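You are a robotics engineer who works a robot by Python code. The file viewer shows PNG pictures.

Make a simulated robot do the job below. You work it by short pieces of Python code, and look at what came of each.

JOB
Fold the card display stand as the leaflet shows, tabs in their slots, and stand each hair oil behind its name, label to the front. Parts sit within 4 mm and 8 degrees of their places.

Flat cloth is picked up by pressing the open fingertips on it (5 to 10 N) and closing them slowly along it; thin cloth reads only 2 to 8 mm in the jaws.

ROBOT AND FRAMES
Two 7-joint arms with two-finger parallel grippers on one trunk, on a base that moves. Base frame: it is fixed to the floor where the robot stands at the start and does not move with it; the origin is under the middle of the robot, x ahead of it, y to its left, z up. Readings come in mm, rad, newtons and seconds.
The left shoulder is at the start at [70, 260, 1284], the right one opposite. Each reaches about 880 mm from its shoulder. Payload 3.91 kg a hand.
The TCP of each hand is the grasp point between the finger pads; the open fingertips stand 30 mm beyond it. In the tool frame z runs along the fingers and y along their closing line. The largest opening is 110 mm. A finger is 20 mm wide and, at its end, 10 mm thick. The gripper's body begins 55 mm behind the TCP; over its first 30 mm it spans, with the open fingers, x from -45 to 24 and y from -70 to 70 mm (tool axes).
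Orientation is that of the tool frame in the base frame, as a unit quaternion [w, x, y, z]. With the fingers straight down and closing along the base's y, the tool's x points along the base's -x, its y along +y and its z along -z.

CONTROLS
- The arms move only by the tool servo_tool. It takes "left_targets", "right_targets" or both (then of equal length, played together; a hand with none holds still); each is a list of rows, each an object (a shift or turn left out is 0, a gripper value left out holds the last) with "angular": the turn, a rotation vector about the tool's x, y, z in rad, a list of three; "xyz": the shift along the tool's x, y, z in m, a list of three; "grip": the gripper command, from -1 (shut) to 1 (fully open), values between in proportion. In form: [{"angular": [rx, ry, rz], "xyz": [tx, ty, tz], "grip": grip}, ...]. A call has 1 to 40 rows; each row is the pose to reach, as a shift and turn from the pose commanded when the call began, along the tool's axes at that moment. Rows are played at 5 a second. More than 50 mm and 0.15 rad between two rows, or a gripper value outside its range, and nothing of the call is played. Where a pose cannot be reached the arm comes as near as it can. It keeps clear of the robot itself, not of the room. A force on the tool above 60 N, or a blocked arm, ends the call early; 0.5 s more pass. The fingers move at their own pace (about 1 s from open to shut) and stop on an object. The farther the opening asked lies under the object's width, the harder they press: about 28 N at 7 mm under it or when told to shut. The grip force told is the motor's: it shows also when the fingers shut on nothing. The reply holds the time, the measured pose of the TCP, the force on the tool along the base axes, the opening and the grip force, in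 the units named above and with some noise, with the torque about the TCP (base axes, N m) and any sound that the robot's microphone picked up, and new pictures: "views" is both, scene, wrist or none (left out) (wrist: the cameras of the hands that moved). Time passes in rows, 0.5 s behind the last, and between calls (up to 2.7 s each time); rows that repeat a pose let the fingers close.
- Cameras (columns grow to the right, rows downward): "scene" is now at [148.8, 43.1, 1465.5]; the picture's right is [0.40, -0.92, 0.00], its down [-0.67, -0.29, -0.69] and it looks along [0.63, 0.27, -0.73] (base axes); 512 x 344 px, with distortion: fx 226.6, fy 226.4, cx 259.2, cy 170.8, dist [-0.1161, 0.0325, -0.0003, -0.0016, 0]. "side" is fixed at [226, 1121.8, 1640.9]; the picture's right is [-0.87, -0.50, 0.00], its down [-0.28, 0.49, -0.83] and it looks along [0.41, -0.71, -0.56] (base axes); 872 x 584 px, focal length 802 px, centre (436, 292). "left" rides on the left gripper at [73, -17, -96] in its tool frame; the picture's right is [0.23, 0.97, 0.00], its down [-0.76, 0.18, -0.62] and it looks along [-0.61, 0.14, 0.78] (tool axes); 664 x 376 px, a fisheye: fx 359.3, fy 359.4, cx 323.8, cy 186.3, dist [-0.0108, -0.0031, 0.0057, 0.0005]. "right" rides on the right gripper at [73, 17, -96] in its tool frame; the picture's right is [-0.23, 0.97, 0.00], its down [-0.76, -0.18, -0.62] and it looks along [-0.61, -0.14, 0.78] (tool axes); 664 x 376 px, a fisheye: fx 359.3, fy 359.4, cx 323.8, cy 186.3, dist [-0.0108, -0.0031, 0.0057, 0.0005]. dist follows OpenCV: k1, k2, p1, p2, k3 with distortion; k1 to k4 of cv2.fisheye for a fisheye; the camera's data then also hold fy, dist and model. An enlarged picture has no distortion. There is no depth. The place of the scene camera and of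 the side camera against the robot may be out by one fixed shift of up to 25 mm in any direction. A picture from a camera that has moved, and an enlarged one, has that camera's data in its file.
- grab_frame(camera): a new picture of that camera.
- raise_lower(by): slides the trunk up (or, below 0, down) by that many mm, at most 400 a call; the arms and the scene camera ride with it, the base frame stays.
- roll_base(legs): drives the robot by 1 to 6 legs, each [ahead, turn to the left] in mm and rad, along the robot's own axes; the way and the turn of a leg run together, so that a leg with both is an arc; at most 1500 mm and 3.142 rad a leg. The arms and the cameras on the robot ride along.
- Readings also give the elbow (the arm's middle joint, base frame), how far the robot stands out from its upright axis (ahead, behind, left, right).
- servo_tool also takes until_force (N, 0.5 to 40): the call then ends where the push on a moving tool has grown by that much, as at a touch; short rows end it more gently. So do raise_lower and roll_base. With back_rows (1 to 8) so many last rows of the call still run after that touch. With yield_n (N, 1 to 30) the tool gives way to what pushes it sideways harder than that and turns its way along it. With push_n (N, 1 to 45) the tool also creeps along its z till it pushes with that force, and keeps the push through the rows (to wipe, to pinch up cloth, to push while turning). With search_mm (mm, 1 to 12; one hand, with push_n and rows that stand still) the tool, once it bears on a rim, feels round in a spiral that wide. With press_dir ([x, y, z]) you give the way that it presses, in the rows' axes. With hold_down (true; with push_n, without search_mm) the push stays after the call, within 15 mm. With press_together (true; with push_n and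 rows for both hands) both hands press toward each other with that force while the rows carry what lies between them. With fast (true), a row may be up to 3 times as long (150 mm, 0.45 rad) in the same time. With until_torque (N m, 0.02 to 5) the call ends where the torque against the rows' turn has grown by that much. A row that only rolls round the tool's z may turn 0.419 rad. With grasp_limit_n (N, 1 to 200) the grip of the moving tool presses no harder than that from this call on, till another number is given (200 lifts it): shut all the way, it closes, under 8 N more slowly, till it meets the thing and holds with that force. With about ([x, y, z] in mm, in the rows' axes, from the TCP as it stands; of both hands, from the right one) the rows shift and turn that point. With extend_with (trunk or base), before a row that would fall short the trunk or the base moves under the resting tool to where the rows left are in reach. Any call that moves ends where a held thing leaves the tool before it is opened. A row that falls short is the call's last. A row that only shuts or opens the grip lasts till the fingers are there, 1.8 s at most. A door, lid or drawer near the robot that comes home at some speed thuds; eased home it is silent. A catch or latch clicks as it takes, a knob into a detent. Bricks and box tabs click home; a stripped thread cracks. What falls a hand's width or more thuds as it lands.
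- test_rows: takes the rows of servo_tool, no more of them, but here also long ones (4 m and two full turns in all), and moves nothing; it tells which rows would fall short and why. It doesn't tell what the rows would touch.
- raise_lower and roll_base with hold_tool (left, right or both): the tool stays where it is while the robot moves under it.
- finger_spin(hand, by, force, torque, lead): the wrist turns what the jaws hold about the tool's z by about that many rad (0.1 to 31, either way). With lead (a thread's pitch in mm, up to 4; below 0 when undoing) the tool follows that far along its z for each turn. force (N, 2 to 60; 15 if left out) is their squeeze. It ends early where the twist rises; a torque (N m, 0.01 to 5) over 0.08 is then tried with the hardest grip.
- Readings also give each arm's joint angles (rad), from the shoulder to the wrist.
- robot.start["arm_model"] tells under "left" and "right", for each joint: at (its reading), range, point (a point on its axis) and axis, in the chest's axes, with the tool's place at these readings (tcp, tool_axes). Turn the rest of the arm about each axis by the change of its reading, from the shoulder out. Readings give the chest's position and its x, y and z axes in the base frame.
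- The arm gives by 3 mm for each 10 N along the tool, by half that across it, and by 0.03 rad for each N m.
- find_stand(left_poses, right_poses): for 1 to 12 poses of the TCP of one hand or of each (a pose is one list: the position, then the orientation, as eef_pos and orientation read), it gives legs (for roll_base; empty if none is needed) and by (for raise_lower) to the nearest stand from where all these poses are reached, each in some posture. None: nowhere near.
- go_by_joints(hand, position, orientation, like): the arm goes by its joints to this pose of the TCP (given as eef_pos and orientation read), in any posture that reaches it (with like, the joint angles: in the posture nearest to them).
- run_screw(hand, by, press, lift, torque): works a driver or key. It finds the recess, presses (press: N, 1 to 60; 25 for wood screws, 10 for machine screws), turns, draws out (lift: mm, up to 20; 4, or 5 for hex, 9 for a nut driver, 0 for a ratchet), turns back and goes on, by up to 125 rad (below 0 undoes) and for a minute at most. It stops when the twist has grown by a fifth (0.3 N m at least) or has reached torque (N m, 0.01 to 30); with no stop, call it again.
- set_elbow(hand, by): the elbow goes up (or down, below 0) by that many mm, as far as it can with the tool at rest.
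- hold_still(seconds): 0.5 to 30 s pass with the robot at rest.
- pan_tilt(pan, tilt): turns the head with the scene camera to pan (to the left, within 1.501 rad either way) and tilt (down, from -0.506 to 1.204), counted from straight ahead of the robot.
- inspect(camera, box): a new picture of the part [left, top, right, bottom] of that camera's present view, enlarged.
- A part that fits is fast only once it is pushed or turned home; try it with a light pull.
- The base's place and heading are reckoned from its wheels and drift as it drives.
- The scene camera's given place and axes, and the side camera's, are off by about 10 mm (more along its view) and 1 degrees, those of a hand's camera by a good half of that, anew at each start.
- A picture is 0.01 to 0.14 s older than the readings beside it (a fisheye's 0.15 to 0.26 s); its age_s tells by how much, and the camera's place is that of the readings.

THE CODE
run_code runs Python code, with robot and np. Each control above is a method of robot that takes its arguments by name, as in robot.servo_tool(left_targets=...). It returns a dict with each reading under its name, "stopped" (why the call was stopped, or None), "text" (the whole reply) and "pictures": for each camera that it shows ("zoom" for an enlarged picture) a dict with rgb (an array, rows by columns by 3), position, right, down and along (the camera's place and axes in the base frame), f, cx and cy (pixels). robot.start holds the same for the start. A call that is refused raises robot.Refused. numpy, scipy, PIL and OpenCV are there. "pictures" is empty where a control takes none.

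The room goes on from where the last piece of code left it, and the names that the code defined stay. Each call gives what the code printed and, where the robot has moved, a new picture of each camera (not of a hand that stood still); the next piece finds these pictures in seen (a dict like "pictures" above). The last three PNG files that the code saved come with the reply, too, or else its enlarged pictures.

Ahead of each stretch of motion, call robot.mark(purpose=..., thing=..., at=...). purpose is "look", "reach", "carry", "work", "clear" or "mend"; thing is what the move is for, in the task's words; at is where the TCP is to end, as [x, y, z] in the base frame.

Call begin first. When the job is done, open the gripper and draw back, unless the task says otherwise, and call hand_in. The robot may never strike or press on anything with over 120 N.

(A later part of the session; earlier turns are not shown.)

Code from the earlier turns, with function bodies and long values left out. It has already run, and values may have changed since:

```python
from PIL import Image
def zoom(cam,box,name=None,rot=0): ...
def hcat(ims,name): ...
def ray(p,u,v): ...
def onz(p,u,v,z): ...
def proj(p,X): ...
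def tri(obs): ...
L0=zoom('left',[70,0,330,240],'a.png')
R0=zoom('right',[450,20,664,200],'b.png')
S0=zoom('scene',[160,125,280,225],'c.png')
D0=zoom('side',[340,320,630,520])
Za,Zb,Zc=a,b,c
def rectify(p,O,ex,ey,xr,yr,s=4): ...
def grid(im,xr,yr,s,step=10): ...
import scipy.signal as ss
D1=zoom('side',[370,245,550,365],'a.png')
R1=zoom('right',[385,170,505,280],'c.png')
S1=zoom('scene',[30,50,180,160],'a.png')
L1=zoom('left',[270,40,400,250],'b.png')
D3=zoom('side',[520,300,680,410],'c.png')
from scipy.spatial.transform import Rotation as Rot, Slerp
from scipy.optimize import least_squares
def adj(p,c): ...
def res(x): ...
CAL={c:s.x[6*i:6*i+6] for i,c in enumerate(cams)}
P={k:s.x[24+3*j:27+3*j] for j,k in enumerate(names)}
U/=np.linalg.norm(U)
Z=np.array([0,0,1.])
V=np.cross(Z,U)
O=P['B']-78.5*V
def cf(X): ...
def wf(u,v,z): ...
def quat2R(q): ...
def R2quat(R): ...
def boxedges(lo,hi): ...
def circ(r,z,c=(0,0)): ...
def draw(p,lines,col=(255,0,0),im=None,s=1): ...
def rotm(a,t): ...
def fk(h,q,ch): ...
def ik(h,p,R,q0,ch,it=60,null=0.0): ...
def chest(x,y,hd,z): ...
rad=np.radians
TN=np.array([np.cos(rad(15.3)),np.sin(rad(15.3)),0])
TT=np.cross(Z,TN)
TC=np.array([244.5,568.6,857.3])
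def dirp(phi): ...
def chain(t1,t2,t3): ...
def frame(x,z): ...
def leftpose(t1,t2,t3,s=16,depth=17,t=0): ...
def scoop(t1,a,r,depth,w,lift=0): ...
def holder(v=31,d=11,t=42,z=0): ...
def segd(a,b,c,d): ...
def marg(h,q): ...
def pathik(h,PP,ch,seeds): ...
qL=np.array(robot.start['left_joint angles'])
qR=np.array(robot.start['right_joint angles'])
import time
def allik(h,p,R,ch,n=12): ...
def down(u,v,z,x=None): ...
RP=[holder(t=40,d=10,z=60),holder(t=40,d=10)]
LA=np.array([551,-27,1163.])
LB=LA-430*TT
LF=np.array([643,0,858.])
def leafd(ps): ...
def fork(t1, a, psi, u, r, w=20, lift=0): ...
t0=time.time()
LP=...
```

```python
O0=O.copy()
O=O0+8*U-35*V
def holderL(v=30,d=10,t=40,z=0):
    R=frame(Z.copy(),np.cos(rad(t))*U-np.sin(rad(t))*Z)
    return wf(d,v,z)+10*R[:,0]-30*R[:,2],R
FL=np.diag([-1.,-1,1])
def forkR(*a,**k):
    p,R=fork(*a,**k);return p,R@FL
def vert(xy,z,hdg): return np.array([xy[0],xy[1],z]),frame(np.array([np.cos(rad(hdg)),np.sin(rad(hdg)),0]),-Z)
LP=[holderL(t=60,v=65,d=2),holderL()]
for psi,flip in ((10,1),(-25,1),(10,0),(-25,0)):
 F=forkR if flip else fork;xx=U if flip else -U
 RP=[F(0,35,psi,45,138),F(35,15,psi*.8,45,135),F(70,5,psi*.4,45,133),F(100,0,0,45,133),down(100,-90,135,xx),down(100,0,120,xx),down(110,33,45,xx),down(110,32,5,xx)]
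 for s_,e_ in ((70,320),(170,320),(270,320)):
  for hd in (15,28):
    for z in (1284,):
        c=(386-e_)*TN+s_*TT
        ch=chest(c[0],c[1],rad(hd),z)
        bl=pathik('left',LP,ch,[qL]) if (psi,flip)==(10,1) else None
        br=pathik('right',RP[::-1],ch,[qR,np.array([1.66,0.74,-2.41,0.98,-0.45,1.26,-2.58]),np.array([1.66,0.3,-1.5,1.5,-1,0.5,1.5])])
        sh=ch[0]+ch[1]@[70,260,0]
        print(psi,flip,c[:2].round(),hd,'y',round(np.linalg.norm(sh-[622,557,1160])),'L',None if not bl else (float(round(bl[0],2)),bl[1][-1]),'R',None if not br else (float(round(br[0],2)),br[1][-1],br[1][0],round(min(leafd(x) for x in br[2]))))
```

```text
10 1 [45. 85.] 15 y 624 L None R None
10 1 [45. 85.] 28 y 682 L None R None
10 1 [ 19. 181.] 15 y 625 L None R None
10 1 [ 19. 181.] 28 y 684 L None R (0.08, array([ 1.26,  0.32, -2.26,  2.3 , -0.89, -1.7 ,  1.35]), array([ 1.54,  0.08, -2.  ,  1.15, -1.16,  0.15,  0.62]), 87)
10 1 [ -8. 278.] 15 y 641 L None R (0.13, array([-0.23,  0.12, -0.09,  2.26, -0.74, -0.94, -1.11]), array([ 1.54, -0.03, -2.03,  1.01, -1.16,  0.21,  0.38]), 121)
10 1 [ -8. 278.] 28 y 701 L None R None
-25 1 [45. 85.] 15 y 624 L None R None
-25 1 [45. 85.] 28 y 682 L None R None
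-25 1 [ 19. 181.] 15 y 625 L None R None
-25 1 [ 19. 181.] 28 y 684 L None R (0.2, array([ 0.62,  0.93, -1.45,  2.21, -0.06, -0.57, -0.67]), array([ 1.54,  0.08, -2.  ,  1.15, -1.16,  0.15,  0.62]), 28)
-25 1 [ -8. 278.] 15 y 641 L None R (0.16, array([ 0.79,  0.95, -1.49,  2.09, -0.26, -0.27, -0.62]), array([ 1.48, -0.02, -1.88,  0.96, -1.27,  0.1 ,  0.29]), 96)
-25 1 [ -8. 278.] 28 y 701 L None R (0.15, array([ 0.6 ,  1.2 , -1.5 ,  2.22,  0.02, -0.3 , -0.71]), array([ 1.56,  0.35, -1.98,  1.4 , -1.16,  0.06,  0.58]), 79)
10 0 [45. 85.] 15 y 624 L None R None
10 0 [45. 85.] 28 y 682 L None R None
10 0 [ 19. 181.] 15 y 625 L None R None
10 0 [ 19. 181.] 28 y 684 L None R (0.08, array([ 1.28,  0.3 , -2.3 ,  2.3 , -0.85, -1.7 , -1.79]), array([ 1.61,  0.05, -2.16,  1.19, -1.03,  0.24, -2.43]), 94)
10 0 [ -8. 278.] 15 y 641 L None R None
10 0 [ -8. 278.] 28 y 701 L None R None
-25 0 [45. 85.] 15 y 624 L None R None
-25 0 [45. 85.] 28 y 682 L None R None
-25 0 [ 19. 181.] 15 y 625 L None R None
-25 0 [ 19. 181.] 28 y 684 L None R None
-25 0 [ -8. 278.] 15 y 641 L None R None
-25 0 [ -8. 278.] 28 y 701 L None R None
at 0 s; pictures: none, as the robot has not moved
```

```python
O=O0+8*U-28*V
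LP=[holderL(t=60,v=58,d=2),holderL()]
resu=[]
t0=time.time()
for a_,psi in ((42,20),(42,0),(42,-25),(50,0),(50,-25)):
 RP=[forkR(0,a_,psi,45,142),forkR(30,25,psi*.8,45,138),forkR(65,8,psi*.4,45,134),forkR(100,-5,0,45,133),down(90,-90,135,U),down(90,0,120,U),down(100,33,45,U),down(100,32,5,U)]
 for s_,e_ in ((200,320),(270,320),(340,320),(270,360),(340,360)):
  for hd in (15,25,35):
    for z in (1284,1340):
        c=(386-e_)*TN+s_*TT
        ch=chest(c[0],c[1],rad(hd),z)
        br=pathik('right',RP[::-1],ch,[np.array([1.66,0.3,-1.8,1.3,-1,0.2,.5])])
        if not br: continue
        bl=pathik('left',LP,ch,[np.array([1.06,.25,-1.73,1.36,.26,.28,-1.98])])
        if not bl: continue
        sh=ch[0]+ch[1]@[70,260,0]
        resu.append((br[0],(a_,psi,c[:2].round(),hd,z,'y',round(np.linalg.norm(sh-[622,557,1160])),'L',float(round(bl[0],2)),'R',float(round(br[0],2)),br[1][-1],br[2][-1][3].round(),br[1][0],round(min(leafd(x) for x in br[2])))))
for m,r in sorted(resu,key=lambda a:-a[0]):
    if r[-1]>115 and m>.12: print(*r)
print(time.time()-t0)
pl=lambda PP:[list(map(float,p))+R2quat(R) for p,R in PP]
print(robot.find_stand(left_poses=pl(LP),right_poses=pl(RP)))
print(robot.test_rows(right_targets=[{'xyz':[0,0.05,0]}]))
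```

```text
42 -25 [-26. 345.] 15 1284 y 662 L 0.58 R 0.25 [ 0.87  1.07 -1.5   2.09 -0.4  -0.2  -0.56] [ 347. -152. 1151.] [ 1.53  0.12 -1.97  1.14 -1.19  0.13  0.33] 125
50 -25 [-26. 345.] 15 1284 y 662 L 0.58 R 0.25 [ 0.98  1.01 -1.51  2.11 -0.6  -0.3  -0.41] [ 370. -133. 1158.] [ 1.53  0.12 -1.97  1.14 -1.19  0.13  0.33] 125
42 0 [-26. 345.] 15 1340 y 675 L 0.6 R 0.25 [ 0.58  0.98 -1.47  2.1   0.   -0.61 -0.59] [ 313. -141. 1144.] [ 1.4   0.09 -1.93  0.99 -1.16  0.06  0.23] 146
42 -25 [-26. 345.] 15 1340 y 675 L 0.6 R 0.25 [ 0.75  1.   -1.49  1.94 -0.32 -0.15 -0.69] [ 340. -140. 1174.] [ 1.4   0.09 -1.93  0.99 -1.16  0.06  0.23] 130
50 0 [-26. 345.] 15 1340 y 675 L 0.6 R 0.25 [ 0.71  0.95 -1.48  2.12 -0.29 -0.71 -0.35] [ 341. -125. 1155.] [ 1.4   0.09 -1.93  0.99 -1.16  0.06  0.23] 146
50 -25 [-26. 345.] 15 1340 y 675 L 0.6 R 0.25 [ 0.84  0.96 -1.5   1.98 -0.5  -0.28 -0.57] [ 360. -124. 1180.] [ 1.4   0.09 -1.93  0.99 -1.16  0.06  0.23] 130
42 -25 [-26. 345.] 25 1340 y 719 L 0.38 R 0.25 [ 0.6   1.2  -1.5   2.04 -0.11 -0.17 -0.71] [ 378. -131. 1206.] [ 1.41  0.39 -1.91  1.3  -1.15 -0.04  0.39] 121
50 -25 [-26. 345.] 25 1340 y 719 L 0.38 R 0.25 [ 0.7   1.18 -1.49  2.09 -0.31 -0.32 -0.59] [ 393. -119. 1208.] [ 1.41  0.39 -1.91  1.3  -1.15 -0.04  0.39] 121
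42 0 [-65. 335.] 25 1340 y 756 L 0.31 R 0.24 [ 0.53  1.12 -1.48  2.1   0.16 -0.57 -0.56] [ 336. -127. 1176.] [ 1.4   0.31 -1.91  1.05 -1.15  0.05  0.24] 153
42 -25 [-65. 335.] 25 1340 y 756 L 0.31 R 0.24 [ 0.69  1.16 -1.49  1.95 -0.18 -0.11 -0.66] [ 354. -127. 1204.] [ 1.4   0.31 -1.91  1.05 -1.15  0.05  0.24] 135
50 0 [-65. 335.] 25 1340 y 756 L 0.31 R 0.24 [ 0.66  1.11 -1.48  2.12 -0.15 -0.67 -0.33] [ 357. -114. 1186.] [ 1.4   0.31 -1.91  1.05 -1.15  0.05  0.24] 153
50 -25 [-65. 335.] 25 1340 y 756 L 0.31 R 0.24 [ 0.78  1.13 -1.49  1.99 -0.38 -0.24 -0.55] [ 369. -114. 1208.] [ 1.4   0.31 -1.91  1.05 -1.15  0.05  0.24] 135
42 -25 [-65. 335.] 25 1284 y 745 L 0.34 R 0.23 [ 0.82  1.24 -1.51  2.09 -0.26 -0.15 -0.55] [ 357. -141. 1182.] [ 1.53  0.35 -1.96  1.19 -1.18  0.11  0.34] 131
50 -25 [-65. 335.] 25 1284 y 745 L 0.34 R 0.23 [ 0.92  1.2  -1.51  2.12 -0.48 -0.26 -0.42] [ 374. -125. 1185.] [ 1.53  0.35 -1.96  1.19 -1.18  0.11  0.34] 131
42 20 [-65. 335.] 15 1284 y 699 L 0.58 R 0.22 [ 0.76  0.9  -1.57  2.22  0.08 -1.05 -0.33] [ 315. -121. 1097.] [ 1.5   0.01 -2.    0.81 -1.2   0.24  0.14] 156
42 0 [-65. 335.] 15 1284 y 699 L 0.58 R 0.22 [ 0.81  1.   -1.49  2.15 -0.22 -0.63 -0.34] [ 312. -146. 1127.] [ 1.5   0.01 -2.    0.81 -1.2   0.24  0.14] 159
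42 -25 [-65. 335.] 15 1284 y 699 L 0.58 R 0.22 [ 0.94  1.01 -1.5   1.97 -0.44 -0.12 -0.54] [ 327. -145. 1152.] [ 1.5   0.01 -2.    0.81 -1.2   0.24  0.14] 141
50 0 [-65. 335.] 15 1284 y 699 L 0.58 R 0.22 [ 0.96  0.94 -1.51  2.15 -0.54 -0.67 -0.07] [ 342. -123. 1143.] [ 1.5   0.01 -2.    0.81 -1.2   0.24  0.14] 159
50 -25 [-65. 335.] 15 1284 y 699 L 0.58 R 0.22 [ 1.04  0.96 -1.52  1.99 -0.62 -0.22 -0.41] [ 349. -126. 1161.] [ 1.5   0.01 -2.    0.81 -1.2   0.24  0.14] 141
42 -25 [-26. 345.] 25 1284 y 708 L 0.39 R 0.22 [ 0.74  1.29 -1.53  2.19 -0.19 -0.22 -0.61] [ 380. -144. 1185.] [ 1.54  0.41 -1.95  1.42 -1.18  0.03  0.48] 116
50 -25 [-26. 345.] 25 1284 y 708 L 0.39 R 0.22 [ 0.85  1.25 -1.52  2.23 -0.42 -0.35 -0.45] [ 398. -129. 1186.] [ 1.54  0.41 -1.95  1.42 -1.18  0.03  0.48] 116
42 20 [-26. 345.] 15 1340 y 675 L 0.6 R 0.22 [ 0.54  0.86 -1.62  2.16  0.54 -0.95 -0.76] [ 310. -110. 1107.] [ 1.4   0.09 -1.93  0.99 -1.16  0.06  0.23] 131
42 20 [-65. 335.] 15 1340 y 711 L 0.56 R 0.22 [ 0.67  0.85 -1.63  2.07  0.31 -0.93 -0.51] [ 301. -110. 1125.] [ 1.38 -0.06 -2.01  0.59 -1.16  0.24  0.03] 155
42 0 [-65. 335.] 15 1340 y 711 L 0.56 R 0.22 [ 0.68  0.94 -1.49  2.   -0.08 -0.55 -0.5 ] [ 298. -136. 1150.] [ 1.38 -0.06 -2.01  0.59 -1.16  0.24  0.03] 168
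42 -25 [-65. 335.] 15 1340 y 711 L 0.56 R 0.22 [ 0.82  0.95 -1.48  1.83 -0.37 -0.09 -0.66] [ 320. -132. 1174.] [ 1.38 -0.06 -2.01  0.59 -1.16  0.24  0.03] 144
50 0 [-65. 335.] 15 1340 y 711 L 0.56 R 0.22 [ 0.8   0.9  -1.49  2.01 -0.37 -0.64 -0.28] [ 323. -119. 1162.] [ 1.38 -0.06 -2.01  0.59 -1.16  0.24  0.03] 168
50 -25 [-65. 335.] 15 1340 y 711 L 0.56 R 0.22 [ 0.9   0.91 -1.5   1.86 -0.54 -0.21 -0.55] [ 339. -116. 1183.] [ 1.38 -0.06 -2.01  0.59 -1.16  0.24  0.03] 144
42 20 [-65. 335.] 25 1340 y 756 L 0.31 R 0.2 [ 0.42  0.99 -1.5   2.16  0.6  -0.92 -0.72] [ 323. -102. 1127.] [ 1.4   0.31 -1.91  1.05 -1.15  0.05  0.24] 131
42 -25 [-65. 335.] 35 1340 y 800 L 0.01 R 0.19 [ 0.53  1.35 -1.55  2.02  0.09 -0.11 -0.68] [ 397. -102. 1243.] [ 1.39  0.61 -1.88  1.33 -1.14 -0.05  0.37] 133
50 -25 [-65. 335.] 35 1340 y 800 L 0.01 R 0.19 [ 0.63  1.34 -1.53  2.08 -0.13 -0.25 -0.58] [ 406.  -95. 1246.] [ 1.39  0.61 -1.88  1.33 -1.14 -0.05  0.37] 133
42 -25 [-26. 345.] 35 1340 y 763 L 0.14 R 0.19 [ 0.44  1.37 -1.58  2.11  0.19 -0.16 -0.76] [ 426. -101. 1244.] [ 1.39  0.67 -1.88  1.53 -1.14 -0.12  0.49] 120
50 -25 [-26. 345.] 35 1340 y 763 L 0.14 R 0.19 [ 0.53  1.36 -1.55  2.17 -0.02 -0.32 -0.66] [ 435.  -95. 1247.] [ 1.39  0.67 -1.88  1.53 -1.14 -0.12  0.49] 120
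42 0 [-26. 345.] 15 1284 y 662 L 0.58 R 0.17 [ 0.7   1.04 -1.47  2.25 -0.14 -0.69 -0.44] [ 327. -151. 1119.] [ 1.53  0.12 -1.97  1.14 -1.19  0.13  0.33] 132
50 0 [-26. 345.] 15 1284 y 662 L 0.58 R 0.17 [ 0.88  0.98 -1.5   2.26 -0.5  -0.76 -0.1 ] [ 363. -128. 1135.] [ 1.53  0.12 -1.97  1.14 -1.19  0.13  0.33] 132
42 -25 [-65. 335.] 35 1284 y 789 L 0.07 R 0.16 [ 0.69  1.46 -1.61  2.17  0.01 -0.15 -0.6 ] [ 393. -117. 1226.] [ 1.53  0.64 -1.93  1.45 -1.19  0.02  0.45] 130
50 -25 [-65. 335.] 35 1284 y 789 L 0.07 R 0.16 [ 0.8   1.44 -1.57  2.21 -0.24 -0.28 -0.48] [ 402. -109. 1226.] [ 1.53  0.64 -1.93  1.45 -1.19  0.02  0.45] 130
42 0 [-65. 335.] 35 1340 y 800 L 0.01 R 0.16 [ 0.35  1.27 -1.54  2.17  0.48 -0.55 -0.64] [ 385.  -99. 1207.] [ 1.39  0.61 -1.88  1.33 -1.14 -0.05  0.37] 147
50 0 [-65. 335.] 35 1340 y 800 L 0.01 R 0.16 [ 0.48  1.29 -1.52  2.2   0.17 -0.67 -0.44] [ 398.  -92. 1220.] [ 1.39  0.61 -1.88  1.33 -1.14 -0.05  0.37] 147
42 20 [ -8. 278.] 15 1284 y 641 L 0.63 R 0.16 [ 1.4   0.2  -2.31  2.28 -1.25 -1.44  1.8 ] [ 495.   88. 1200.] [ 1.51 -0.06 -1.98  0.97 -1.2   0.18  0.36] 133
42 0 [-65. 335.] 25 1284 y 745 L 0.34 R 0.16 [ 0.65  1.21 -1.5   2.25  0.04 -0.65 -0.44] [ 345. -139. 1155.] [ 1.53  0.35 -1.96  1.19 -1.18  0.11  0.34] 141
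50 0 [-65. 335.] 25 1284 y 745 L 0.34 R 0.16 [ 0.82  1.17 -1.5   2.26 -0.34 -0.72 -0.14] [ 369. -121. 1165.] [ 1.53  0.35 -1.96  1.19 -1.18  0.11  0.34] 141
42 0 [-26. 345.] 25 1340 y 719 L 0.38 R 0.16 [ 0.39  1.14 -1.45  2.18  0.28 -0.6  -0.69] [ 354. -130. 1169.] [ 1.41  0.39 -1.91  1.3  -1.15 -0.04  0.39] 130
50 0 [-26. 345.] 25 1340 y 719 L 0.38 R 0.16 [ 0.53  1.13 -1.46  2.21 -0.03 -0.74 -0.45] [ 375. -118. 1179.] [ 1.41  0.39 -1.91  1.3  -1.15 -0.04  0.39] 130
42 0 [ 11. 210.] 25 1284 y 674 L 0.67 R 0.13 [ 0.26  0.73 -1.03  2.31 -0.1  -1.1  -0.7 ] [ 367. -167.  998.] [ 1.52  0.05 -1.96  1.1  -1.2   0.13  0.55] 122
42 20 [-46. 267.] 25 1284 y 726 L 0.51 R 0.13 [ 1.4   0.38 -2.32  2.3  -1.31 -1.48  1.9 ] [ 495.  102. 1201.] [ 1.52  0.17 -1.97  1.05 -1.19  0.16  0.38] 146
42 20 [-46. 267.] 15 1284 y 680 L 0.65 R 0.12 [ 1.07  0.66 -2.    2.19  0.28 -1.22 -0.19] [ 405.  -99. 1120.] [ 1.49 -0.21 -2.14  0.57 -1.18  0.41  0.17] 166
42 0 [-46. 267.] 15 1284 y 680 L 0.65 R 0.12 [ 0.84  0.82 -1.52  2.15 -0.25 -0.8  -0.29] [ 358. -158. 1097.] [ 1.49 -0.21 -2.14  0.57 -1.18  0.41  0.17] 122
50 0 [-46. 267.] 15 1284 y 680 L 0.65 R 0.12 [ 1.01  0.74 -1.56  2.13 -0.62 -0.82  0.09] [ 394. -126. 1124.] [ 1.49 -0.21 -2.14  0.57 -1.18  0.41  0.17] 122
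7.400521278381348
{'stopped': None, 'text': 'legs: [[0.0, -1.571], [-225.0, 0.0], [0.0, 2.094]]\nby: 0.0', 'legs': [[0.0, -1.571], [-225.0, 0.0], [0.0, 2.094]], 'by': 0.0, 'pictures': {}}
{'stopped': None, 'text': 'every row is in reach', 'every row is in reach': '', 'pictures': {}}
at 0 s; pictures: scene, side
```

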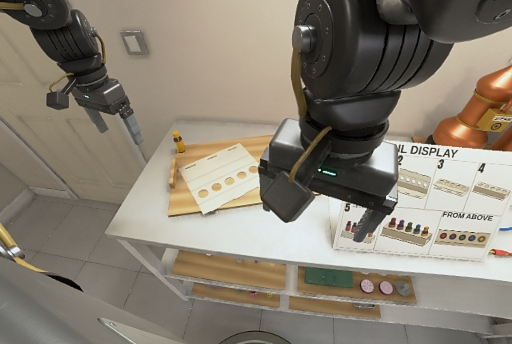

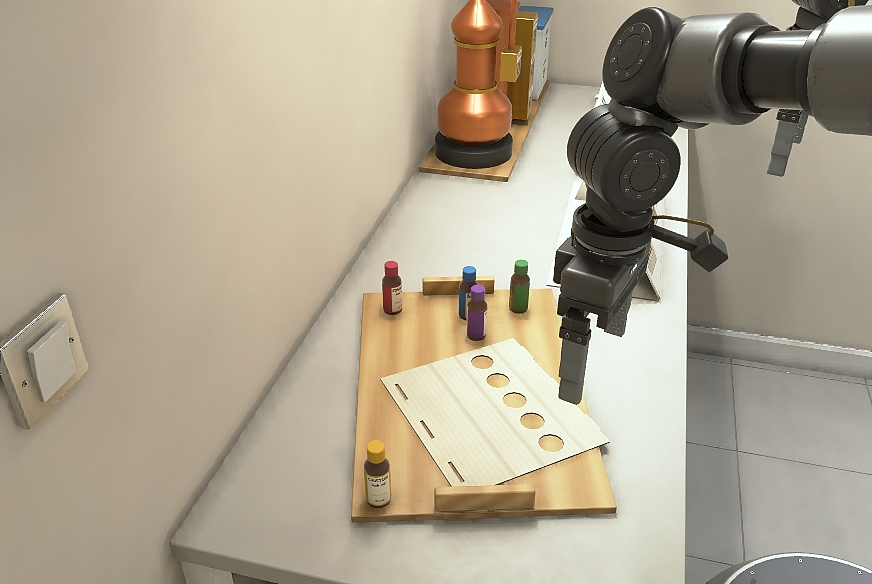

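```python
O=O0.copy()
robot.mark(purpose='look',thing='floor in front of the card display stand',at=[397.6,493.1,1156.4])
r=robot.pan_tilt(pan=1.5,tilt=0.75)
print(r['text'])
```

```text
clock: 1.7
left_eef_pos: [397.6, 493.1, 1156.4]
left_orientation: [-0.001, 0.0, 1.0, 0.0]
left_force: [0.5, -0.3, -0.6]
left_wrist_torque: [-0.04, -0.02, 0.02]
left_width: 110.0
left_finger_force: 0.0
left_joint angles: [-0.353, 2.161, 0.305, 2.039, -1.21, 0.436, 2.316]
left_elbow: [172.8, 569.4, 1480.2]
right_eef_pos: [315.1, 29.5, 1213.7]
right_orientation: [0.0, 0.001, 1.0, 0.0]
right_force: [0.0, 0.1, 0.4]
right_wrist_torque: [0.0, 0.0, -0.01]
right_width: 110.0
right_finger_force: 0.0
right_joint angles: [2.239, -0.045, -1.513, 2.077, -1.222, 0.583, -2.464]
right_elbow: [366.1, -212.6, 1521.3]
trunk travel left (down, up): [-794.0, 146.0]
robot x, y, heading: [0.3, 5.2, -0.003]
stands out: [452.0, 284.0, 654.0, 323.0]
chest position: [0.5, 0.1, 1283.3]
chest axes: [[1.0, 0.0, -0.0001], [0.0, 1.0, -0.0003], [0.0001, 0.0003, 1.0]]
head pan, tilt: [1.497, 0.749]
at 2 s; pictures: scene, side
```

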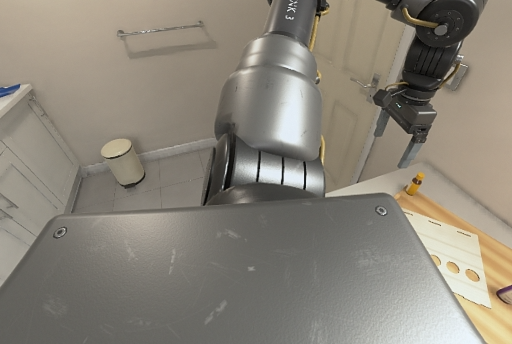

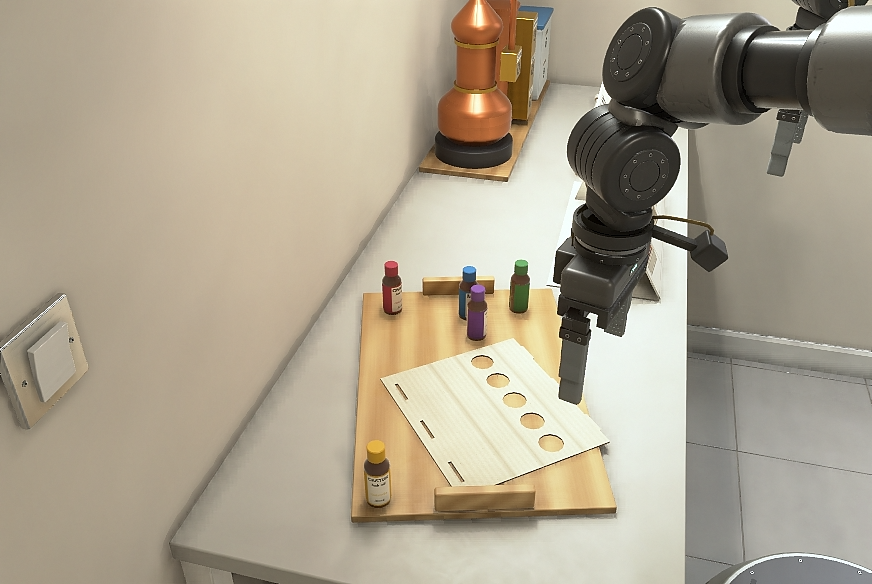

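```python
s_=adj(seen['scene'],CAL['scene'])
for q,z in (((68,210),0),((80,170),0),((30,90),870),((0,110),870),((130,185),0),((210,148),0)):
    X=onz(s_,*q,z);print(q,X,'depth',(X-TC)@TN)
```

```text
(68, 210) [-1448.79  1301.7      0.  ] depth -1439.8273864123062
(80, 170) [-1593.39  1810.66     0.  ] depth -1445.0068613067
(30, 90) [-1440.28  1705.19   870.  ] depth -1325.1495217424622
(0, 110) [-1410.32  1399.62   870.  ] depth -1376.8870826570121
(130, 185) [-987.24 1557.16    0.  ] depth -927.2263818267354
(210, 148) [-290.74 2037.69    0.  ] depth -128.61497629357322
at 2 s; pictures: none, as the robot has not moved
```

```python
gx,gy,gh=-35,365,rad(23)
tcp=np.array([gx,gy,0])+rotm(Z,gh)@np.array([315,29,1214.])
robot.mark(purpose='reach',thing='card display stand',at=[float(x) for x in tcp])
a=np.arctan2(gy-5.2,gx-0.3);dd=np.hypot(gy-5.2,gx-.3)
r=robot.roll_base(legs=[[0,float(a+0.003)],[float(dd),0],[0,float(gh-a)]])
print(r['stopped'])
r=robot.pan_tilt(pan=-0.42,tilt=0.88)
print(r['text']);ST=dict(r)
```

```text
None
clock: 13.2
left_eef_pos: [152.1, 961.4, 1156.0]
left_orientation: [0.0, -0.2, 0.98, 0.0]
left_force: [0.2, -0.4, 0.0]
left_wrist_torque: [0.01, 0.01, 0.01]
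left_width: 110.0
left_finger_force: 0.1
left_joint angles: [-0.358, 2.162, 0.307, 2.039, -1.204, 0.436, 2.32]
left_elbow: [-83.9, 946.1, 1480.5]
right_eef_pos: [256.8, 502.2, 1213.8]
right_orientation: [0.001, -0.2, 0.98, 0.0]
right_force: [0.1, 0.3, -0.2]
right_wrist_torque: [-0.03, 0.01, -0.03]
right_width: 110.0
right_finger_force: 0.1
right_joint angles: [2.239, -0.044, -1.513, 2.079, -1.222, 0.583, -2.464]
right_elbow: [396.0, 299.0, 1520.3]
trunk travel left (down, up): [-794.0, 146.0]
robot x, y, heading: [-24.6, 355.4, 0.404]
stands out: [453.0, 284.0, 653.0, 323.0]
chest position: [-23.1, 351.8, 1284.4]
chest axes: [[0.92, 0.3919, -0.0001], [-0.3919, 0.92, -0.0002], [0.0, 0.0003, 1.0]]
head pan, tilt: [-0.419, 0.878]
at 13 s; pictures: scene, right, left, side
```

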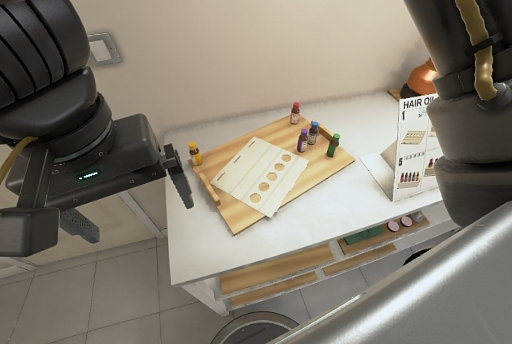

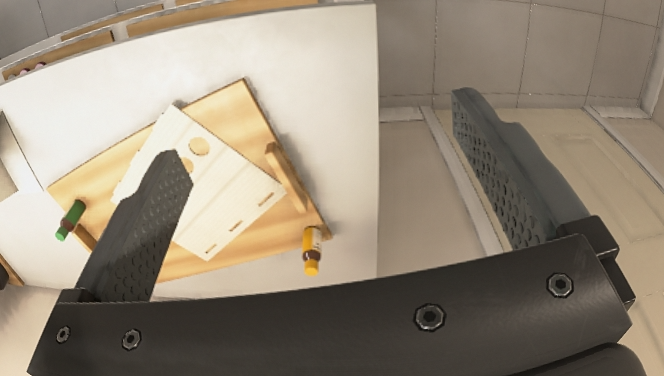

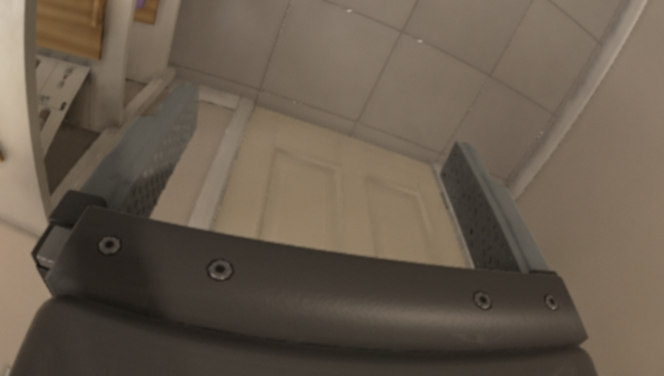

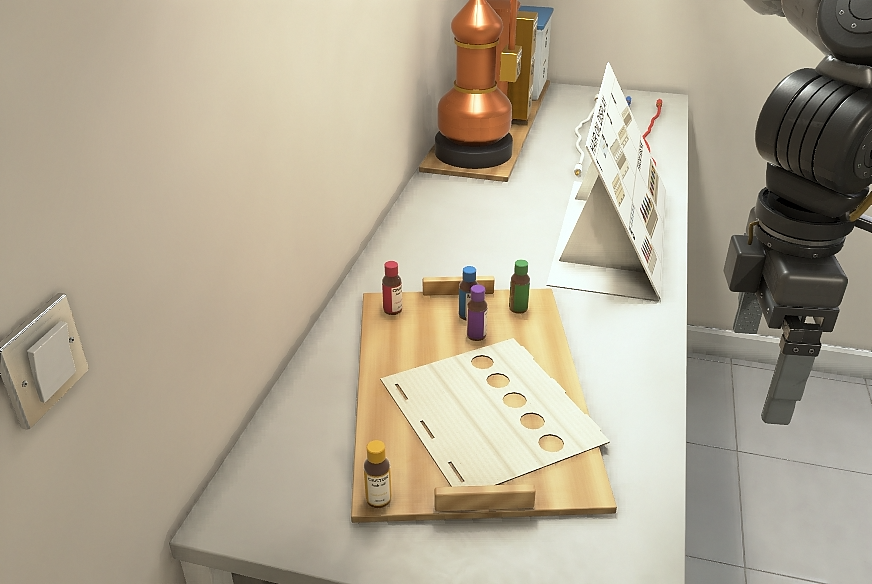

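```python
def zc(cam,box,name=None):
    p=zoom(cam,[int(round(b)) for b in box],name);p['cam']=cam;return p
S3=zc('scene',[200,130,320,225]);R2=zc('right',[100,90,300,275]);D5=zc('side',[370,330,620,500])
W=252.
def flat_segs(g):
    W,vB,vT,vh,pit,rh=g
    S=[((0,vB),(W,vB)),((W,vB),(W,vT)),((0,vT+25),(0,vB)),((W,vT),(W-21,vT)),((W-61,vT),(W-106,vT))]
    for k in range(5):
        c=np.array([W/2+(k-2)*pit,vh]);a=rad(np.arange(13)*30);Q=c+rh*np.stack([np.cos(a),np.sin(a)],1)
        S+=[(Q[i],Q[i+1]) for i in range(12)]
    return np.array(S,float)   # card lies on the right of each segment
g0=np.array([252,78.5,-145.3,-74,47.4,17.2])
def cardw(pose,uv):
    uv=np.array(uv,float);c,s=np.cos(pose[3]),np.sin(pose[3])
    return pose[:3]+uv[...,:1]*np.array([c,s,0])+uv[...,1:2]*np.array([-s,c,0])
pose0=np.array([*O0,np.arctan2(U[1],U[0])])
for p,nm in ((S3,'a.png'),(R2,'b.png'),(D5,'c.png')):
    Image.fromarray(draw(adj(p,CAL[p['cam']]),cardw(pose0,flat_segs(g0)),s=2 if p is S3 else 1)).save(nm)
```

```text
at 13 s; pictures: a.png, b.png, c.png
```

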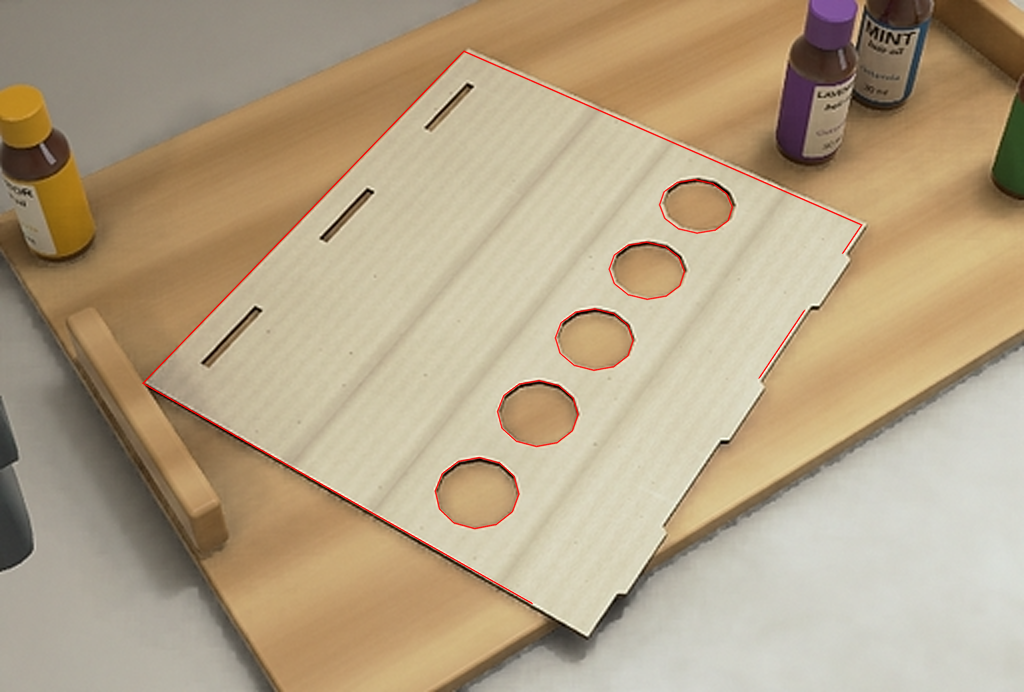

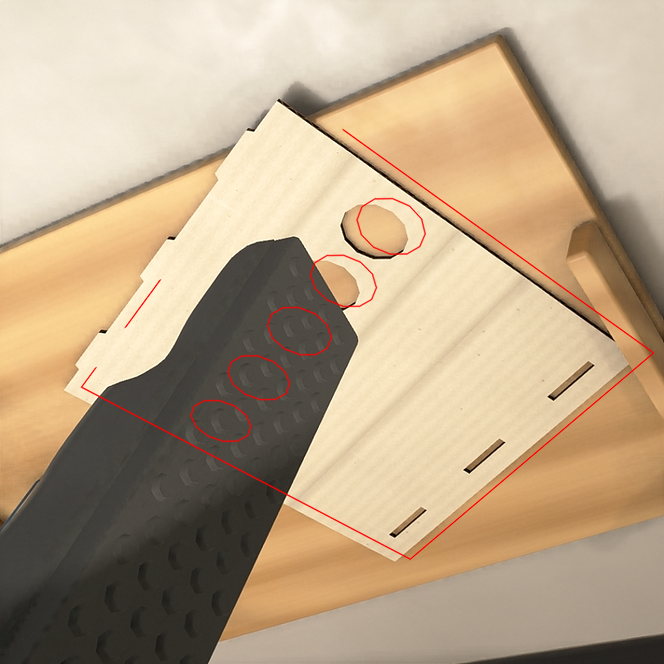

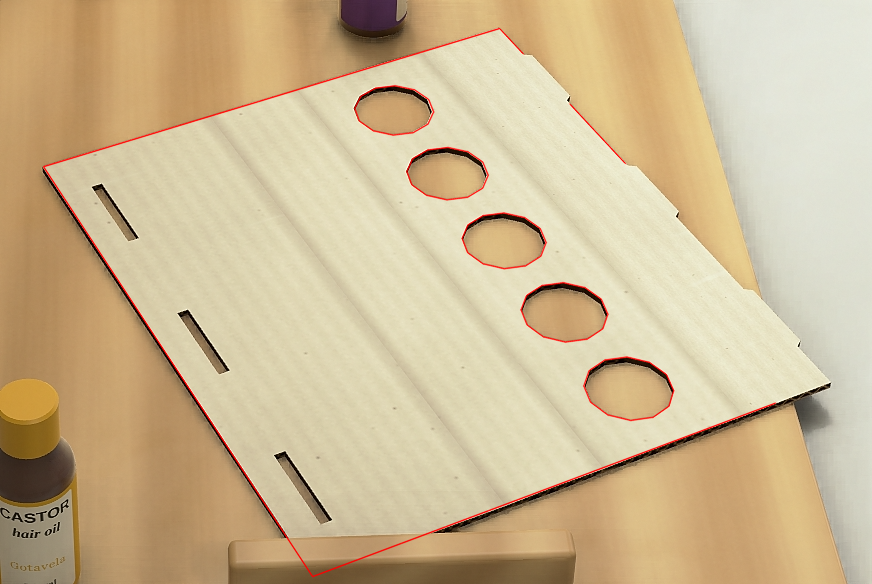

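```python
def pose(h): return np.array(ST[h+'_eef_pos'],float),quat2R(ST[h+'_orientation'])
def finger_lines(w): return boxedges((-10,w/2,-40),(10,w/2+10,30))+boxedges((-10,-w/2-10,-40),(10,-w/2,30))
FT={}
for h,nm,bx in (('left','a.png',([130,60,230,160],[410,120,510,220])),('right','b.png',([120,130,220,230],[425,65,525,165]))):
    T,R=pose(h);ims=[]
    for i,b in enumerate(bx):
        p=zc(h,b);p['T']=T;p['R']=R;FT[h,i]=p
        print(h,R.T@(p['position']-T),R.T@p['along'])
        q=dict(p);q['rgb']=(255*(p['rgb']/255.)**.55).astype(np.uint8)
        ims.append(draw(q,[T+l@R.T for l in finger_lines(110)]))
    hcat(ims,nm)
T,R=pose('right');D6=zc('side',[710,290,860,430]);D6['T']=T;D6['R']=R
Image.fromarray(draw(adj(D6,CAL['side']),[T+l@R.T for l in finger_lines(110)])).save('c.png')
```

```text
left [ 73.55 -14.98 -94.8 ] [-0.61  0.14  0.78]
left [ 73.55 -14.98 -94.8 ] [-0.61  0.14  0.78]
right [ 72.33  17.26 -96.45] [-0.6  -0.14  0.78]
right [ 72.33  17.26 -96.45] [-0.6  -0.14  0.78]
at 13 s; pictures: a.png, b.png, c.png
```

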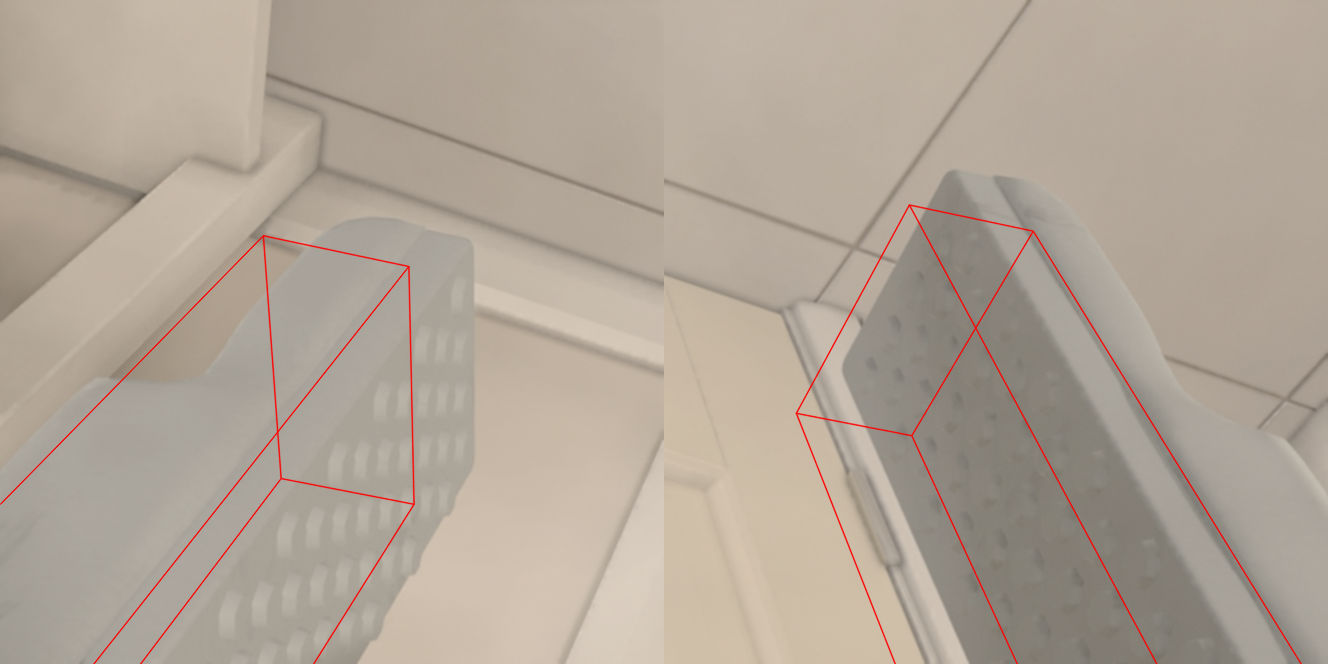

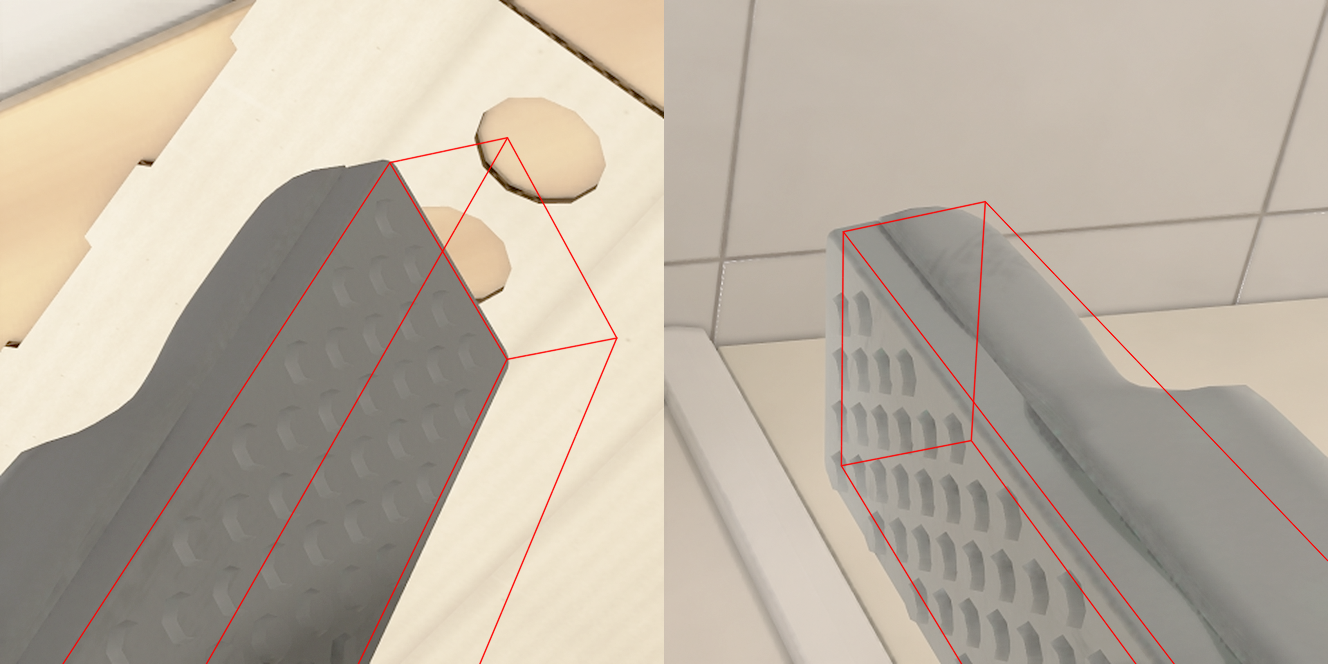

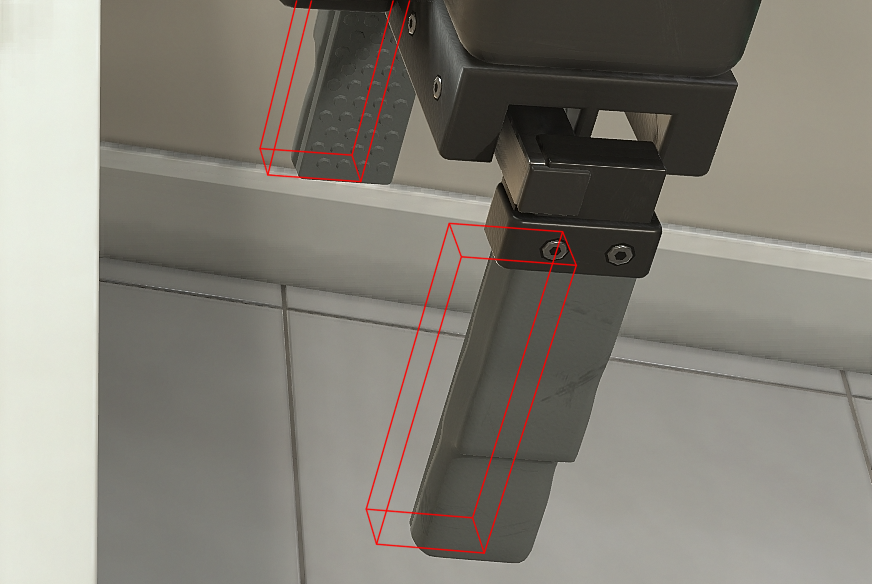

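```python
for p in (L0,L1,R0,R1,S0,S1): p['old']=True
D3['T']=np.array(robot.start['left_eef_pos']);D3['R']=quat2R(robot.start['left_orientation']);D3['oldT']=True
pts={
'A':[(L0,320.5,106),(R0,213.5,266.5),(S0,203,306),(Zb,784,360),(S3,293,317.3),(R2,279,99.5)],
'B':[(L0,629,397),(R0,415,369.5),(S0,115.5,151),(S3,72,191)],
'C':[(L0,410,584),(S0,326.5,64.5),(Zc,48,160),(S3,234,23),(R2,396,561)],
'D':[(L0,122,407),(R1,374,94),(Za,290,71),(S3,433.5,111),(R2,64,389.5)],
'hole1':[(L0,405,255.5),(R0,250,338.5),(S0,202,236),(D0,629,359.5),(S3,238.5,246),(R2,374.5,231)],
'hole2':[(R0,203.5,389),(S0,248,214),(D0,574,294.5),(S3,269.3,206)],
'ycap':[(R0,532,497),(S0,105,26),(D0,118,369),(L1,334,603)],
'gcap':[(R1,192,389),(D1,734,87)],
'bcap':[(R1,387,489),(D1,482,119)],
'pcap':[(R1,530,393),(D1,523,211)],
}
toolobs=[(FT['left',0],473,239,(9.7,-55,30),.3),(FT['left',0],475,472,(-9.7,-55,30),.3),(FT['left',1],284,167,(9.7,55,30),.3),(FT['left',1],178,369,(-9.7,55,30),.3),
(FT['right',0],390,158,(9.7,-55,30),.3),(FT['right',0],510,362,(-9.7,-55,30),.3),(FT['right',1],164,231,(9.7,55,30),.3),(FT['right',1],162,480,(-9.7,55,30),.3),
(D6,345,182,(0,-55,30),.7),(D6,478,560,(0,64,29.3),1),(D3,504,183,(0,-55,30),.7),(D3,270,543,(0,64,29.3),1)]
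cams=['left','right','scene','side','scene0']
sigs={'left':[3,3,8,.007,.007,.007,.004],'right':[3,3,8,.007,.007,.007,.004],'scene':[16,16,20,.015,.015,.015,.004],'scene0':[16,16,20,.015,.015,.015,.004],'side':[20,20,22,.015,.02,.02,.004]}
def adj(p,c):
    q=dict(p);M=np.stack([p['right'],p['down'],p['along']],1)
    U_,_,Vt=np.linalg.svd(M);M=U_@Vt
    q['position']=np.array(p['position'])+M@c[:3]
    M2=M@Rot.from_rotvec(c[3:6]).as_matrix()
    q['right'],q['down'],q['along']=M2.T
    if len(c)>6:
        q['f']=p['f']*(1+c[6])
        if 'fy' in p: q['fy']=p['fy']*(1+c[6])
    return q
def drift(q,dr):
    Rz=rotm(Z,dr[2]);q=dict(q);q['position']=Rz@q['position']+[dr[0],dr[1],0]
    for k in ('right','down','along'): q[k]=Rz@q[k]
    return q
def camof(p,cal,dr):
    c='scene0' if p['cam']=='scene' and p.get('old') else p['cam']
    q=adj(p,cal[c])
    return drift(q,dr) if p.get('old') else q
def bundle(extra=None):
    global CAL,DR,P
    names=list(pts);nc=7*len(cams)
    x0=np.concatenate([np.zeros(nc+3)]+[tri(pts[k])[0] for k in names])
    def un(x): return {c:x[7*i:7*i+7] for i,c in enumerate(cams)},x[nc:nc+3],{k:x[nc+3+3*j:nc+6+3*j] for j,k in enumerate(names)}
    def res(x,v=False):
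        cal,dr,P=un(x);r=list(dr/[10,10,.02])
        for c in cams: r+=list(cal[c]/sigs[c])
        cache={}
        def cm(p):
            if id(p) not in cache: cache[id(p)]=camof(p,cal,dr)
            return cache[id(p)]
        for k in names:
            for p,u_,v_ in pts[k]:
                q=cm(p);e=(proj(q,P[k])[0]-[u_,v_])/q['f']*((P[k]-q['position'])@q['along']);r+=list(e/.6)
                if v and np.linalg.norm(e)>1: print('res',k,p['cam'],p.get('old'),e)
        for p,u_,v_,X,s in toolobs:
            X=p['T']+p['R']@X
            if p.get('oldT'): X=rotm(Z,dr[2])@X+[dr[0],dr[1],0]
            q=cm(p);e=(proj(q,X)[0]-[u_,v_])/q['f']*((X-q['position'])@q['along']);r+=list(e/s)
            if v and np.linalg.norm(e)>.7: print('res tool',p['cam'],e)
        zs=np.array([P[k][2] for k in names if k in 'ABCD' or k.startswith(('hole','slot'))]);r+=list((zs-zs.mean())/.2)
        zs=np.array([P[k][2] for k in names if k.endswith('cap')]);r+=list((zs-zs.mean())/.3)
        r+=list((P['A']+P['C']-P['B']-P['D'])/.3)
        r.append((np.linalg.norm(P['A']-P['C'])-np.linalg.norm(P['B']-P['D']))/.3)
        if extra: r+=extra(P)
        return np.array(r)
    s=least_squares(res,x0,x_scale='jac');res(s.x,True);CAL,DR,P=un(s.x)
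    print('cost',s.cost,'drift',DR[:2],np.degrees(DR[2]))
    for c in cams: print(c,CAL[c][:3],np.degrees(CAL[c][3:6]),round(CAL[c][6],4))
    print('sd',np.sqrt(np.diag(np.linalg.inv(s.jac.T@s.jac)))[nc+3:nc+9])
    print('size',np.linalg.norm(P['A']-P['D']),np.linalg.norm(P['A']-P['B']))
bundle()
def cc(p): return camof(p,CAL,DR)
for k in P: print(k,P[k])
```

```text
res B left True [ 0.98 -0.25]
res tool side [-1.05 -0.89]
res tool side [0.47 0.69]
cost 22.079602513856596 drift [1.73 1.1 ] -0.2680778691825136
left [-3.62  3.14 -1.95] [ 0.05 -0.14  0.13] -0.0016
right [ 4.21 -2.46  9.58] [ 0.02  0.25 -0.05] 0.0015
scene [16.01 12.97 19.67] [-0.77 -0.19  0.63] 0.0009
side [ 8.87  5.3  33.03] [ 0.58  0.05 -0.02] -0.0017
scene0 [ 8.09 21.07 16.92] [-0.25  0.23  0.5 ] 0.0008
sd [1.27 0.97 1.11 1.57 1.03 1.12]
size 248.68438150351355 220.98660998770174
A [414.46 322.61 873.48]
B [538.96 505.19 873.43]
C [744.42 365.28 873.44]
D [619.91 182.48 873.5 ]
hole1 [479.23 363.74 873.52]
hole2 [517.86 337.48 873.48]
ycap [622.72 553.29 958.92]
gcap [648.54 103.6  958.99]
bcap [710.02 161.36 958.96]
pcap [673.94 202.47 959.01]
at 13 s; pictures: none, as the robot has not moved
```

```python
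def setcard(vB=77.7):
    global U,V,O
    U=(P['D']-P['A'])+(P['C']-P['B']);U[2]=0;U/=np.linalg.norm(U);V=np.cross(Z,U);O=P['B']-vB*V
setcard()
im=rectify(cc(D5),O,U,-V,(-30,260),(-90,160),4)
g=np.clip((im.astype(float)-130)*2.2,0,255).astype(np.uint8)
Image.fromarray(grid(g,(-30,260),(-90,160),4)).save('a.png')
def edges1d(pr,x0,s,th=6):
    d=np.gradient(pr);pk,_=ss.find_peaks(np.abs(d),height=th);return [(round(float(x0+k/s),1),int(np.sign(d[k]))) for k in pk]
b=im[:,:,2].astype(float)
print('along -v at u=124',edges1d(b[:,(124+30)*4-3:(124+30)*4+4].mean(1),-90,4))
print('along -v at u=170',edges1d(b[:,(170+30)*4-3:(170+30)*4+4].mean(1),-90,4))
print('along u at v=62',edges1d(b[(90-62)*4-1:(90-62)*4+2].mean(0),-30,4))
print('along u at holes',edges1d(b[(90+73)*4-1:(90+73)*4+2].mean(0),-30,4))
prof=np.median(im[:,200:1000].astype(float).mean(2),1);pk,_=ss.find_peaks(-prof,prominence=8);print(pk/4-90)
# handle inner top edge
print('handle near inner',*[ (cf(t[0]),t[1]) for t in [tri([(cc(D0),579,480),(cc(L1),186,98),(cc(R2),567,258),(cc(S3),110.5,250.5)])]])
print('handle far inner',*[ (cf(t[0]),t[1]) for t in [tri([(cc(D0),290,488),(cc(L1),303,376),(cc(S3),47,153)])]])
print('tray edge',[cf(onz(cc(S3),*q,O[2]-3)) for q in ((334,275),(490,167))],[cf(onz(cc(R2),*q,O[2]-3)) for q in ((499,35),(310,118),(225,155),(5,247))])
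print('leaflet top-left',onz(cc(dict(seen['scene'],cam='scene')),399,98,1163))
```

```text
along -v at u=124 [(-80.0, -1), (-78.8, -1), (-77.8, 1), (-77.0, -1), (-65.0, 1), (-64.2, -1), (-60.8, -1), (-59.8, 1), (-59.0, -1), (56.0, -1), (86.5, 1), (87.5, -1), (89.2, 1), (90.2, -1), (146.8, -1)]
along -v at u=170 [(-79.5, 1), (-78.8, -1), (-77.8, 1), (55.2, 1), (56.0, -1), (86.5, 1), (87.5, -1), (89.0, 1), (89.8, -1), (143.5, -1)]
along u at v=62 [(-10.8, 1), (1.8, 1), (12.5, -1), (13.5, 1), (21.0, -1), (56.2, -1), (58.8, 1), (104.8, 1), (105.5, -1), (140.5, -1), (141.5, -1), (143.2, 1), (144.0, -1), (190.0, -1), (190.8, 1), (223.2, -1), (224.0, 1), (224.8, -1), (225.8, -1), (227.8, 1), (228.5, -1), (248.8, -1), (249.5, 1)]
along u at holes [(-3.5, -1), (-1.8, -1), (-0.8, 1), (0.2, 1), (1.0, -1), (13.8, 1), (14.5, -1), (42.2, -1), (43.5, -1), (44.5, 1), (45.2, -1), (48.0, 1), (48.8, -1), (61.2, -1), (90.0, -1), (91.8, -1), (94.8, 1), (95.5, -1), (108.0, -1), (136.5, -1), (137.5, 1), (138.5, -1), (141.2, 1), (142.5, -1), (154.5, -1), (184.8, -1), (188.2, 1), (189.0, -1), (201.5, -1), (202.2, 1), (231.5, -1), (235.0, 1), (235.8, -1), (249.2, -1), (250.0, 1)]
[-78.25 -62.   -60.25   0.25  42.    84.75 103.5  147.25]
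handle near inner (array([-40.42,  -0.82,  25.7 ]), [0.2, 1.0, 0.4, 1.2])
handle far inner (array([  6.47, 106.75,  25.35]), [0.5, 1.3, 1.1])
tray edge [array([  50.48, -150.42,   -3.  ]), array([ 218.11, -212.12,   -3.  ])] [array([-95.91, -88.  ,  -3.  ]), array([  -0.47, -128.16,   -3.  ]), array([  45.91, -147.83,   -3.  ]), array([ 175.5 , -204.67,   -3.  ])]
leaflet top-left [ 546.53   36.21 1163.  ]
at 13 s; pictures: a.png
```

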